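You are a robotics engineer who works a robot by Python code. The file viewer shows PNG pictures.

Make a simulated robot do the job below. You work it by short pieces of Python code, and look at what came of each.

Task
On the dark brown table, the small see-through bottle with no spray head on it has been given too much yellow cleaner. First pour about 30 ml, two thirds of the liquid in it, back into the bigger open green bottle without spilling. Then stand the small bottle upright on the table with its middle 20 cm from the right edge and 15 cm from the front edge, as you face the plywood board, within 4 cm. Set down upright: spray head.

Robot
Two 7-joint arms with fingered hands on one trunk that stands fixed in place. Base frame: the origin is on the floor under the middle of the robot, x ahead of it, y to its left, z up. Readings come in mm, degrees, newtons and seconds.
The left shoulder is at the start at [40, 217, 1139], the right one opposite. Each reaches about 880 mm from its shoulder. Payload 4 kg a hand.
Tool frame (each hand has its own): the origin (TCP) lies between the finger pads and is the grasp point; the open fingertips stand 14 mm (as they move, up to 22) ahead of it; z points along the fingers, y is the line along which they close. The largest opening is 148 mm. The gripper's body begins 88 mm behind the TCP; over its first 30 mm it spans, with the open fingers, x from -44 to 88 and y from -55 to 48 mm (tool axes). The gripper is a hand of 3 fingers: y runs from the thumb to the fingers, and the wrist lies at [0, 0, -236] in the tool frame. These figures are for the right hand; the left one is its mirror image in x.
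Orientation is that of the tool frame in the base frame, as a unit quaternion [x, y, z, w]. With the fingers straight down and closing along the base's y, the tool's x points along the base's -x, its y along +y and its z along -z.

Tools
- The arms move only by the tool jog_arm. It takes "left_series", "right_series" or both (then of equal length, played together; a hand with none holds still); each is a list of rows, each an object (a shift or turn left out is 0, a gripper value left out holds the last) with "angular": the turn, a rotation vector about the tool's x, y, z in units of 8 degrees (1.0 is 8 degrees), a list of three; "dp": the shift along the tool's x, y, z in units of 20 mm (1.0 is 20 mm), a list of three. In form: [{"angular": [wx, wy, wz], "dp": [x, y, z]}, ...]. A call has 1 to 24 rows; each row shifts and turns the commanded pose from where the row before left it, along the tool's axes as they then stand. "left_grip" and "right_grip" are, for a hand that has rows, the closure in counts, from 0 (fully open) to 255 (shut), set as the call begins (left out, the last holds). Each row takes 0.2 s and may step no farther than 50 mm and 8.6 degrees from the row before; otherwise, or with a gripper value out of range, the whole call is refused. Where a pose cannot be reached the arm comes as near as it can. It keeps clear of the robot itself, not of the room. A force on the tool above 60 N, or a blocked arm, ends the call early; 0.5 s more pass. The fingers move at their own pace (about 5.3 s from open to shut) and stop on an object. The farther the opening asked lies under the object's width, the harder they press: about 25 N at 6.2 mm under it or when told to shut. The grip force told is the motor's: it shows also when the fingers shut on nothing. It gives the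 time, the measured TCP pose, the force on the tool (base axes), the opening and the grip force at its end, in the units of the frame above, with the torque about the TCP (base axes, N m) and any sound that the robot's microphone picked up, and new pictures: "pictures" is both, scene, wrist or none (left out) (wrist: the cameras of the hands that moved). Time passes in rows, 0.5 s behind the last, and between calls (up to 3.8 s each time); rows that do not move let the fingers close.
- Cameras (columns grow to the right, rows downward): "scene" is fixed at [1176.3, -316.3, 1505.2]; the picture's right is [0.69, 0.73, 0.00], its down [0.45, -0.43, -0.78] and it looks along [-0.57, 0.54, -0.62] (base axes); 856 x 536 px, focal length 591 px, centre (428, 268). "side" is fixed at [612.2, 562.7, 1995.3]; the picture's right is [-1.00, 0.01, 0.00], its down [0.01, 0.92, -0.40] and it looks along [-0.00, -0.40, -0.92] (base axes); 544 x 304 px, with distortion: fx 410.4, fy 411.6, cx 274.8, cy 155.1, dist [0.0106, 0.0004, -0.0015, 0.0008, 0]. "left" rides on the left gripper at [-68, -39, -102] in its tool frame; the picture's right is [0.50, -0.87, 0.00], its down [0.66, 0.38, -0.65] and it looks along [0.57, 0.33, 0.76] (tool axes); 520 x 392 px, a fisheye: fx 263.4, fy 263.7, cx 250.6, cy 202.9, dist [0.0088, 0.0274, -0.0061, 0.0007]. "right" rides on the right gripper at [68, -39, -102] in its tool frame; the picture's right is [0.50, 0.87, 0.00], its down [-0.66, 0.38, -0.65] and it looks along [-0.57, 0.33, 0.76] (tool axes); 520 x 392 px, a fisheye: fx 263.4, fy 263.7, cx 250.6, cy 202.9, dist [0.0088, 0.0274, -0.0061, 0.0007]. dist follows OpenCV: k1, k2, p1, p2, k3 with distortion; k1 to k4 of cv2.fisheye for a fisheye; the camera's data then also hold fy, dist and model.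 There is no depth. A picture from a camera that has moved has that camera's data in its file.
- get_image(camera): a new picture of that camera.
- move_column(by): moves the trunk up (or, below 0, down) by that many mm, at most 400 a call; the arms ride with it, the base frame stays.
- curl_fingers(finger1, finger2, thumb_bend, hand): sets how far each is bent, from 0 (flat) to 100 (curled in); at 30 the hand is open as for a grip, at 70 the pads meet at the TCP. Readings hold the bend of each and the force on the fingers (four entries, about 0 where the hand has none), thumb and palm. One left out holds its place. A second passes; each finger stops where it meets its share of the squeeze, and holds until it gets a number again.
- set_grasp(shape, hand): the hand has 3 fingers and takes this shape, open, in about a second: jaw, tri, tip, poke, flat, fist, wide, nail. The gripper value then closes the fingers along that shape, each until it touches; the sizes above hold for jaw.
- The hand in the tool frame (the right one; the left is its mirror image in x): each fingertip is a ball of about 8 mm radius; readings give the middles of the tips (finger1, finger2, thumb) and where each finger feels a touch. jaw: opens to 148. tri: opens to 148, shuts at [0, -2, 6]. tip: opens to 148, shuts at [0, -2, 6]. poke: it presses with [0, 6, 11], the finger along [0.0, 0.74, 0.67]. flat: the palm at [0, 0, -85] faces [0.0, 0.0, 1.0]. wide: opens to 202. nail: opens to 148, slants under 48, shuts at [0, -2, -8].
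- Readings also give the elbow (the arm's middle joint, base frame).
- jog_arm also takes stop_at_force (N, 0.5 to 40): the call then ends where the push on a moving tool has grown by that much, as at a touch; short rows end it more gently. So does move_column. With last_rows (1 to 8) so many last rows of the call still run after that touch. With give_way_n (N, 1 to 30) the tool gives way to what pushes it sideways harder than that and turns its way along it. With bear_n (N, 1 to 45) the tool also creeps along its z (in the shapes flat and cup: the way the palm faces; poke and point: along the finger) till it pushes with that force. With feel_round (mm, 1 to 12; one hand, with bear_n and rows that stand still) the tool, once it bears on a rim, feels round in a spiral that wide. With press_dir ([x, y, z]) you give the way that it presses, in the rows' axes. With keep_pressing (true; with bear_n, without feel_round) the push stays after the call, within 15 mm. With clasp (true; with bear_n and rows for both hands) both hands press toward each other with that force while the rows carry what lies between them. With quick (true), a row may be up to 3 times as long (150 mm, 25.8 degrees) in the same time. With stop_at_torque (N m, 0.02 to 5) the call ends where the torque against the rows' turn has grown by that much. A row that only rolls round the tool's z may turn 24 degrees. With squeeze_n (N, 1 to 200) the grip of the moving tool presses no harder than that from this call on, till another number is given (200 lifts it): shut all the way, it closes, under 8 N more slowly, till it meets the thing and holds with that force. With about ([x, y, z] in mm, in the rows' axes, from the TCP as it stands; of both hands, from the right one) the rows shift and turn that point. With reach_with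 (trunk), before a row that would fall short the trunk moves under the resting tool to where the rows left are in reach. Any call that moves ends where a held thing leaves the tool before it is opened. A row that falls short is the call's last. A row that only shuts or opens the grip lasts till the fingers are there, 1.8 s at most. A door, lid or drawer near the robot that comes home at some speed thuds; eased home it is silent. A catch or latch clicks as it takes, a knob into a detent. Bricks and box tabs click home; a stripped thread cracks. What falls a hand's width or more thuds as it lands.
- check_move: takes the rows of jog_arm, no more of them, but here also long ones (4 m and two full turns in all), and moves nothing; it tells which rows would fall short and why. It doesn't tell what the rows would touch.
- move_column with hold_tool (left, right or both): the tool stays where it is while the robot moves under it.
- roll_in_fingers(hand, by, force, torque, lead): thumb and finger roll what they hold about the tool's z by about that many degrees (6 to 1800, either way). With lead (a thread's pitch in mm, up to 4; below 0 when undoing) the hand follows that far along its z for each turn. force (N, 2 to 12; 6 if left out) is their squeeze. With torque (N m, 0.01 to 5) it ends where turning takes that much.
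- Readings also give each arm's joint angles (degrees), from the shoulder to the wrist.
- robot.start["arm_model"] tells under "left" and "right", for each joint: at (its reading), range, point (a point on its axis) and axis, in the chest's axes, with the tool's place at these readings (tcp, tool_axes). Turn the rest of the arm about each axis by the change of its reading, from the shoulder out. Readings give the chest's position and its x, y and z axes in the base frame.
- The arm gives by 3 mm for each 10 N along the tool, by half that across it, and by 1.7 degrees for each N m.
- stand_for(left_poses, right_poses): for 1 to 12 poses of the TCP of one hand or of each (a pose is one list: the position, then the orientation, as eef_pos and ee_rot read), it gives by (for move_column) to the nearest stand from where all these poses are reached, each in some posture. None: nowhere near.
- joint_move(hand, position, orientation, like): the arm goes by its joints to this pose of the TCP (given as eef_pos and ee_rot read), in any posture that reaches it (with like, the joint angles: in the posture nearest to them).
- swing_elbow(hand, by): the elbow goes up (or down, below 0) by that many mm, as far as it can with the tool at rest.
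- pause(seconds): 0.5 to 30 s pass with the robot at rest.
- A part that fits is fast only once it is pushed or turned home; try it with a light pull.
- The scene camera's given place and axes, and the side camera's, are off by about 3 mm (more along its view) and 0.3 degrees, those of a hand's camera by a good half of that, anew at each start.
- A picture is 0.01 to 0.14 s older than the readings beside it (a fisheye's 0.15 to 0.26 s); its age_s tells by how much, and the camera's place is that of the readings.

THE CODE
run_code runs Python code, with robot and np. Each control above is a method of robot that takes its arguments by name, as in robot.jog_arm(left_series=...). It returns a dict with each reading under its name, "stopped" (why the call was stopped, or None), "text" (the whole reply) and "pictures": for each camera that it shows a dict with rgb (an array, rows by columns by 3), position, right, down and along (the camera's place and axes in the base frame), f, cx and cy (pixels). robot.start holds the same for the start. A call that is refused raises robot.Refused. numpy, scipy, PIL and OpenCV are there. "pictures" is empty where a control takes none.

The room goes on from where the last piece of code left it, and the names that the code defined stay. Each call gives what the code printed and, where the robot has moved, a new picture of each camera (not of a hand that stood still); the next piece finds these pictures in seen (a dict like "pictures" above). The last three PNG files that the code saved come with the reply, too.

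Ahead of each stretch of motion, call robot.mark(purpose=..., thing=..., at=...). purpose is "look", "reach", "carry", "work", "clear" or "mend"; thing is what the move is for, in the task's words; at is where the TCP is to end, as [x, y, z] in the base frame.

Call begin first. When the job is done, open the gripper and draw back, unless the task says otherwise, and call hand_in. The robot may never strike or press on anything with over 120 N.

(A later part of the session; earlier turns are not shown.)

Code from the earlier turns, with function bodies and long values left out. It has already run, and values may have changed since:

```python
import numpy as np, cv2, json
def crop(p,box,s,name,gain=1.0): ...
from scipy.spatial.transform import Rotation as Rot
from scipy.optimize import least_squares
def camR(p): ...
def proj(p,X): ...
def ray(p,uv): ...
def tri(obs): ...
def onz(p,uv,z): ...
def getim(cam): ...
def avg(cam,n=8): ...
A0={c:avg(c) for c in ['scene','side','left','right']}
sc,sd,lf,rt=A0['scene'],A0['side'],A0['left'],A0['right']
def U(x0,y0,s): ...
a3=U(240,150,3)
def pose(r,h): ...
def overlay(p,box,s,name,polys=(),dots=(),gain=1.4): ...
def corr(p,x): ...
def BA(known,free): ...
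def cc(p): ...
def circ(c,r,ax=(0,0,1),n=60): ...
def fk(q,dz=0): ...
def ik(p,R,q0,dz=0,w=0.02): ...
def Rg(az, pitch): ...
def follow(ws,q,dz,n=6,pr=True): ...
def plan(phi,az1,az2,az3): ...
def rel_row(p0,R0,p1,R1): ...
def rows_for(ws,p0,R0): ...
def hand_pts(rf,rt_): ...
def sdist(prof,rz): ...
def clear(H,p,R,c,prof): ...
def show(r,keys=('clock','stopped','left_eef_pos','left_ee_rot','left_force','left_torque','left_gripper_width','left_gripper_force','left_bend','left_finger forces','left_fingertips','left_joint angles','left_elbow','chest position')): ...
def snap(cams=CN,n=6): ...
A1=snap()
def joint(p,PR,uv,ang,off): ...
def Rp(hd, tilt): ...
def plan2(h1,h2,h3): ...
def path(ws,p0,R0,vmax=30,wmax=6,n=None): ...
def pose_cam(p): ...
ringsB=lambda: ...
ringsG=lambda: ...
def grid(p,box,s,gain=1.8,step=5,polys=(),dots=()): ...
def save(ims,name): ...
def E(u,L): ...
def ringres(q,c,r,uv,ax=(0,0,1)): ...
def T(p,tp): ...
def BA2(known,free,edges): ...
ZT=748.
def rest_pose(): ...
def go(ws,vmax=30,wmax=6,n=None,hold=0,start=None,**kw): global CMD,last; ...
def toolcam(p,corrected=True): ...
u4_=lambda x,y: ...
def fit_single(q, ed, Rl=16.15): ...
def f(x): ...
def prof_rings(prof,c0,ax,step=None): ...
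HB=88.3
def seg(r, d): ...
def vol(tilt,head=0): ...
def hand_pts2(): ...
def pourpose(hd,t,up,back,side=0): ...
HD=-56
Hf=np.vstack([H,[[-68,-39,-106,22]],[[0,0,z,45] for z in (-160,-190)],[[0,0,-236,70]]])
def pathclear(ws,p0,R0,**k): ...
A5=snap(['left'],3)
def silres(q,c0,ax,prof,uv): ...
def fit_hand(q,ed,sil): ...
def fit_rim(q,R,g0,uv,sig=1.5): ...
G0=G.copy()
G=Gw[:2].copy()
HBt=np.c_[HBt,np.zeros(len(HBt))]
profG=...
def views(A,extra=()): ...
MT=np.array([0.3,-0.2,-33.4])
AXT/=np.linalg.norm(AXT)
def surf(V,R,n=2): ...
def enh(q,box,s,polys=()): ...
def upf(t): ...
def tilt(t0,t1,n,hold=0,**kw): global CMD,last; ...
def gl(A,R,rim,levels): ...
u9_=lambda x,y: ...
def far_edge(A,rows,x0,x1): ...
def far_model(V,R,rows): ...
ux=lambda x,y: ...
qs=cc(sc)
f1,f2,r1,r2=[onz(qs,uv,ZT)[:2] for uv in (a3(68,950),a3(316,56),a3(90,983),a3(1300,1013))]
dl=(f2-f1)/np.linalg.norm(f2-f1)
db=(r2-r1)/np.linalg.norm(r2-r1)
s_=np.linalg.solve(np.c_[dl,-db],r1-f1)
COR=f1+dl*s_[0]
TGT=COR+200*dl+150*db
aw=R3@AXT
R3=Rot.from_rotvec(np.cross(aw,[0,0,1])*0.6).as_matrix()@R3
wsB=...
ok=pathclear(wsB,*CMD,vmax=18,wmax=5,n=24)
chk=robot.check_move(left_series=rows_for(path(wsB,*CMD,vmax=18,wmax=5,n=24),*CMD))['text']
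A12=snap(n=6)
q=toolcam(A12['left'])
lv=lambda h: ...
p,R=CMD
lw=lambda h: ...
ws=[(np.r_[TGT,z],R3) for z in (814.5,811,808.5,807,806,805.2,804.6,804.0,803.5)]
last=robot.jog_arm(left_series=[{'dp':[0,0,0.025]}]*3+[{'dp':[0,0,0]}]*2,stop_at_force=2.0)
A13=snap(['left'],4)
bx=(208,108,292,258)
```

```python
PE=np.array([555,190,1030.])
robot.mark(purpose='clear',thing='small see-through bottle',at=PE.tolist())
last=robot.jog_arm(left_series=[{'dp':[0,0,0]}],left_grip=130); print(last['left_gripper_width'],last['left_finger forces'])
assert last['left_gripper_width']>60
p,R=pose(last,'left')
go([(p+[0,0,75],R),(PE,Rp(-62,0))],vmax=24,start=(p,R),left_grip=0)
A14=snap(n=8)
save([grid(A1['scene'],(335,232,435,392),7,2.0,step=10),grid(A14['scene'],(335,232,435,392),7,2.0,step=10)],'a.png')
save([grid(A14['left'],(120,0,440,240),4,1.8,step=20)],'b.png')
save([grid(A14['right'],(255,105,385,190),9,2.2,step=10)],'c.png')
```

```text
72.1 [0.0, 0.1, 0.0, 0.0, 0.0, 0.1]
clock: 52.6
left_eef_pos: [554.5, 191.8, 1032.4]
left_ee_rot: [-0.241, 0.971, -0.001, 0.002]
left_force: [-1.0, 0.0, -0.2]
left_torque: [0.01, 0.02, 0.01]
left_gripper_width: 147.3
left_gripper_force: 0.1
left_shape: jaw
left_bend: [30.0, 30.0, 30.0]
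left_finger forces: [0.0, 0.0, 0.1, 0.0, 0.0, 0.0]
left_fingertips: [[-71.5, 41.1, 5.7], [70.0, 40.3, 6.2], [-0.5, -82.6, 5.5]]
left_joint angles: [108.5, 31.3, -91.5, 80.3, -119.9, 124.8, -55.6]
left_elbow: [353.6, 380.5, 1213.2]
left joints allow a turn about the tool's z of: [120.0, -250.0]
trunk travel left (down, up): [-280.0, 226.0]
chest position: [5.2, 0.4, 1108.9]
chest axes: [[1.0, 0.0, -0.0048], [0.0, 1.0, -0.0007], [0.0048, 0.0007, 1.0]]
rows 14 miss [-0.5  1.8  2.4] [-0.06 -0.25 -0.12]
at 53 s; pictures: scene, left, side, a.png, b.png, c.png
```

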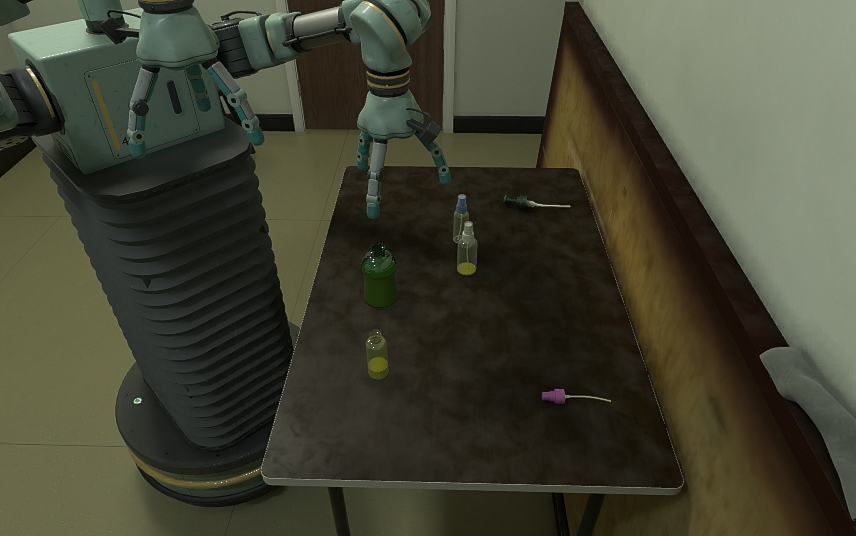

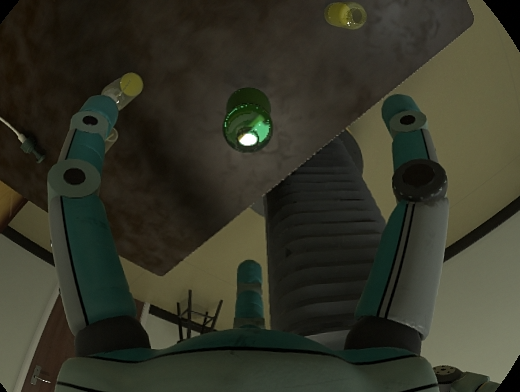

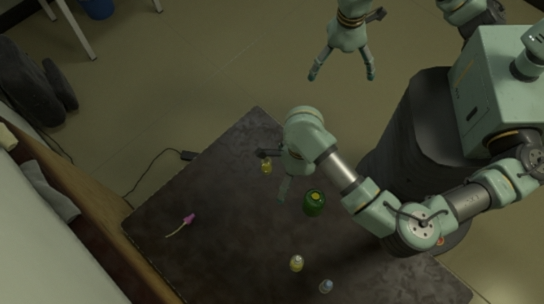

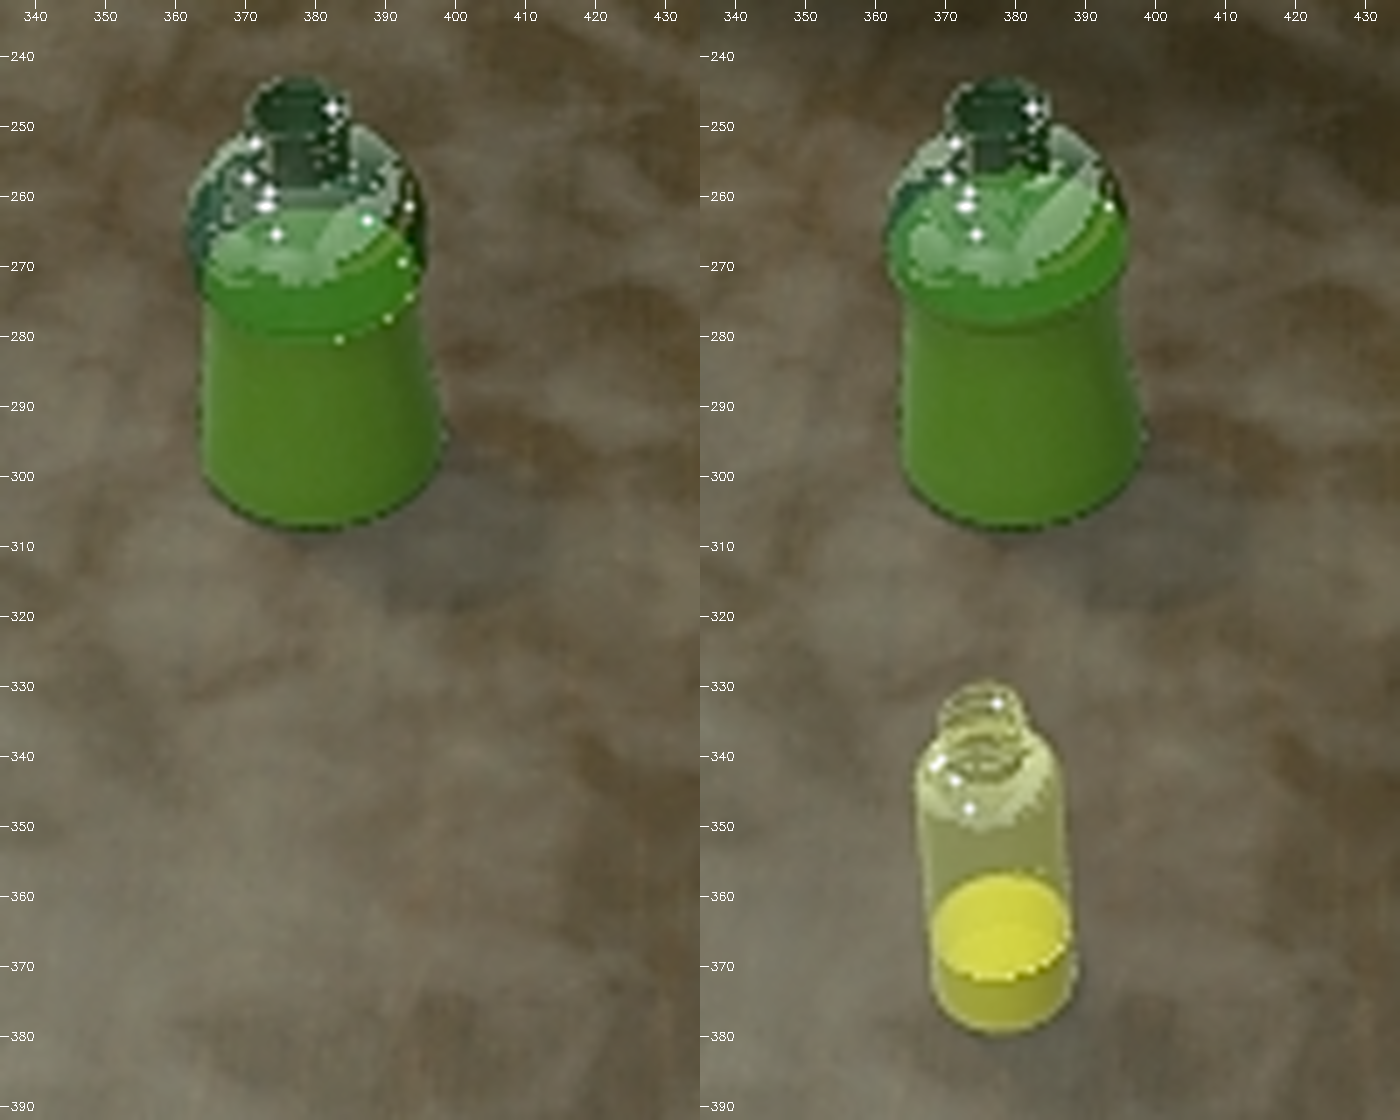

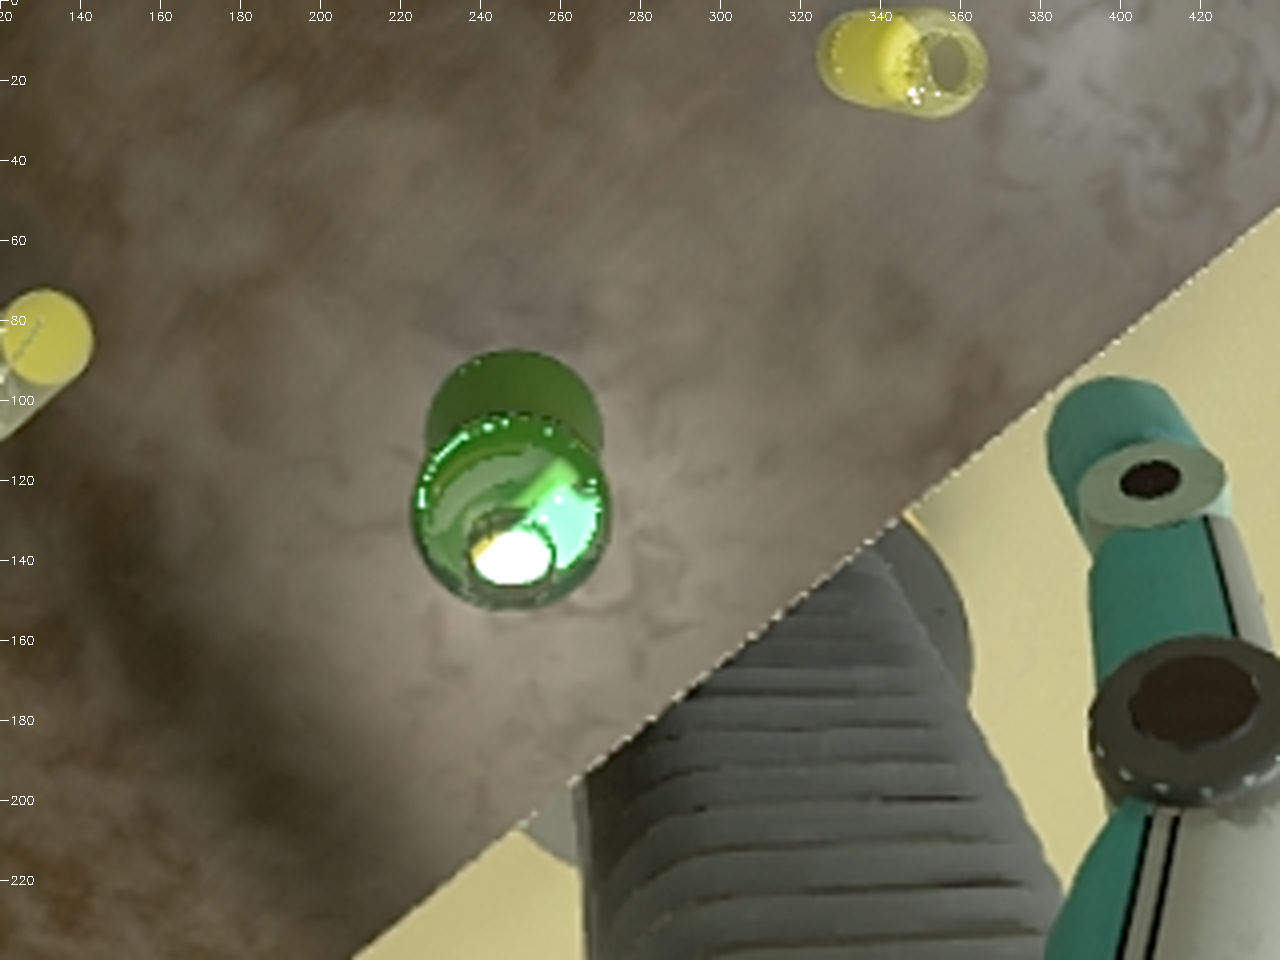

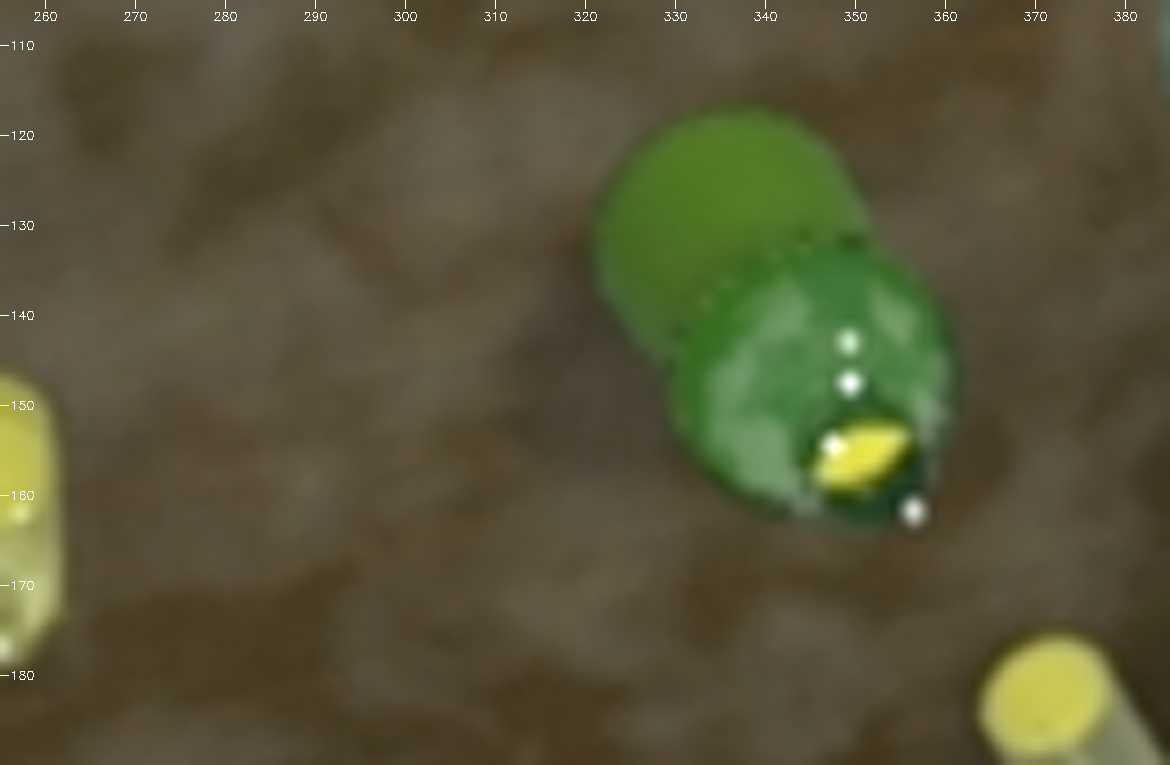

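```python
uf=lambda x,y:U(335,232,7)(x-700,y); ul=U(120,0,4)
qs,ql=cc(A14['scene']),cc(A14['left'])
m_,e_=tri([(qs,uf(982,714)),(ql,ul(946,63))]); print('mouth',m_,e_)
print('from right edge',(m_[:2]-COR)@dl,'from front edge',(m_[:2]-COR)@db)
o=least_squares(lambda x:np.r_[ringres(qs,[x[0],x[1],ZT],16.2,E(uf,[(1002,1035),(955,1019),(1052,1017)])),ringres(qs,x,15.9,E(uf,[(1000,872),(1003,981),(932,928),(1071,925)]))],[*TGT,766],diff_step=1e-3)
print('base',(o.x[:2]-COR)@dl,(o.x[:2]-COR)@db,'level',o.x[2]-ZT)
bx=(440,185,620,415)
save([grid(A0['scene'],bx,4,1.6,step=20),grid(A14['scene'],bx,4,1.6,step=20)],'a.png')
```

```text
mouth [636.67  72.98 835.7 ] [array([0.6, 0.1]), array([0.6, 0.7])]
from right edge 202.27181993561254 from front edge 151.30219447093378
base 199.296546481714 151.16908419183088 level 19.943056716023193
at 53 s; pictures: a.png
```

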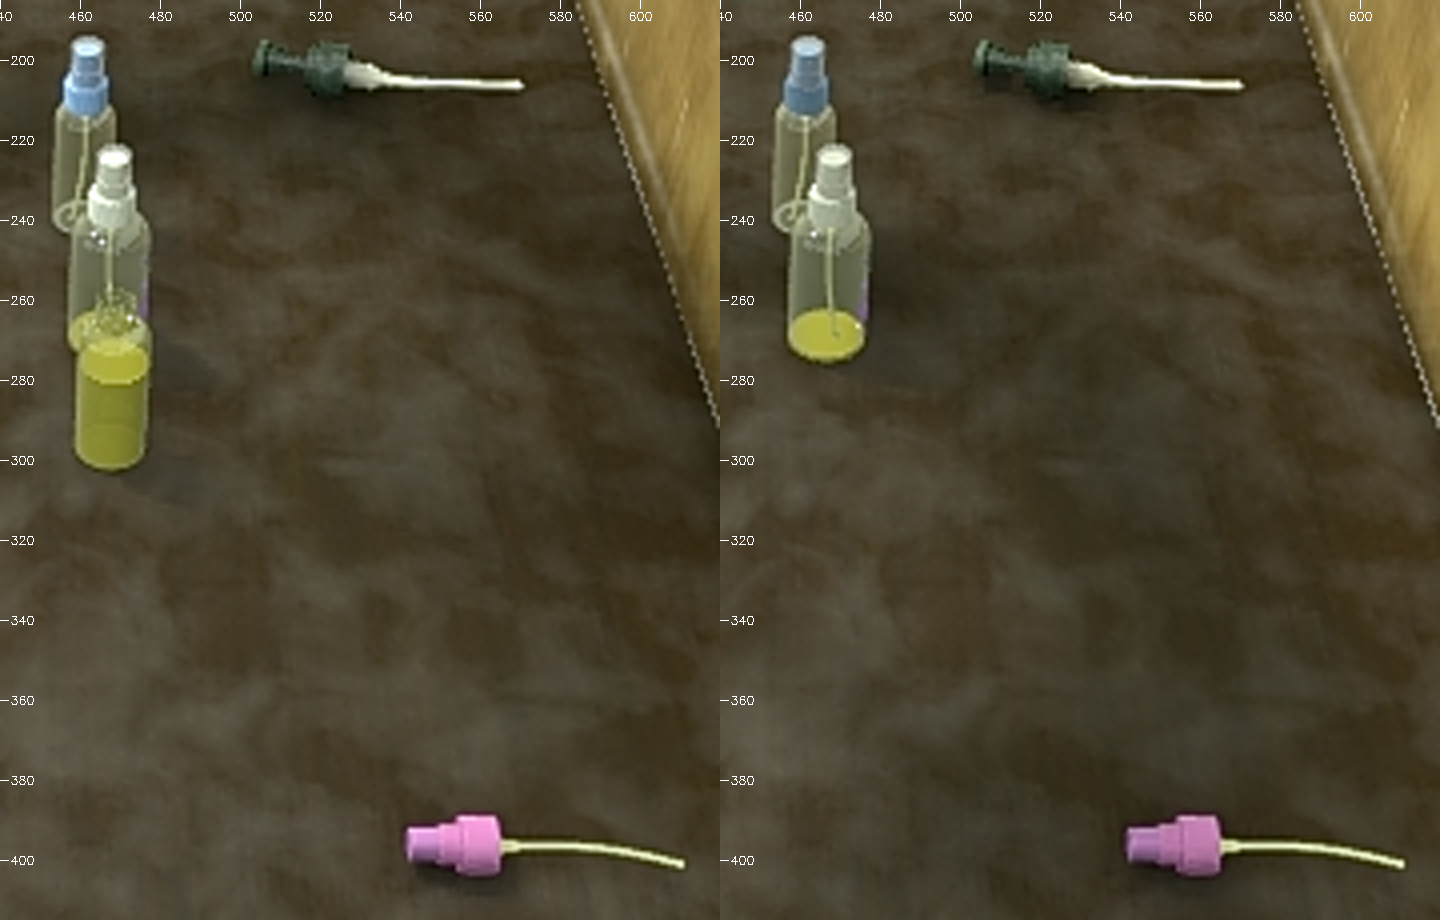

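Request:
hand_in()

```text
Handed in.
```

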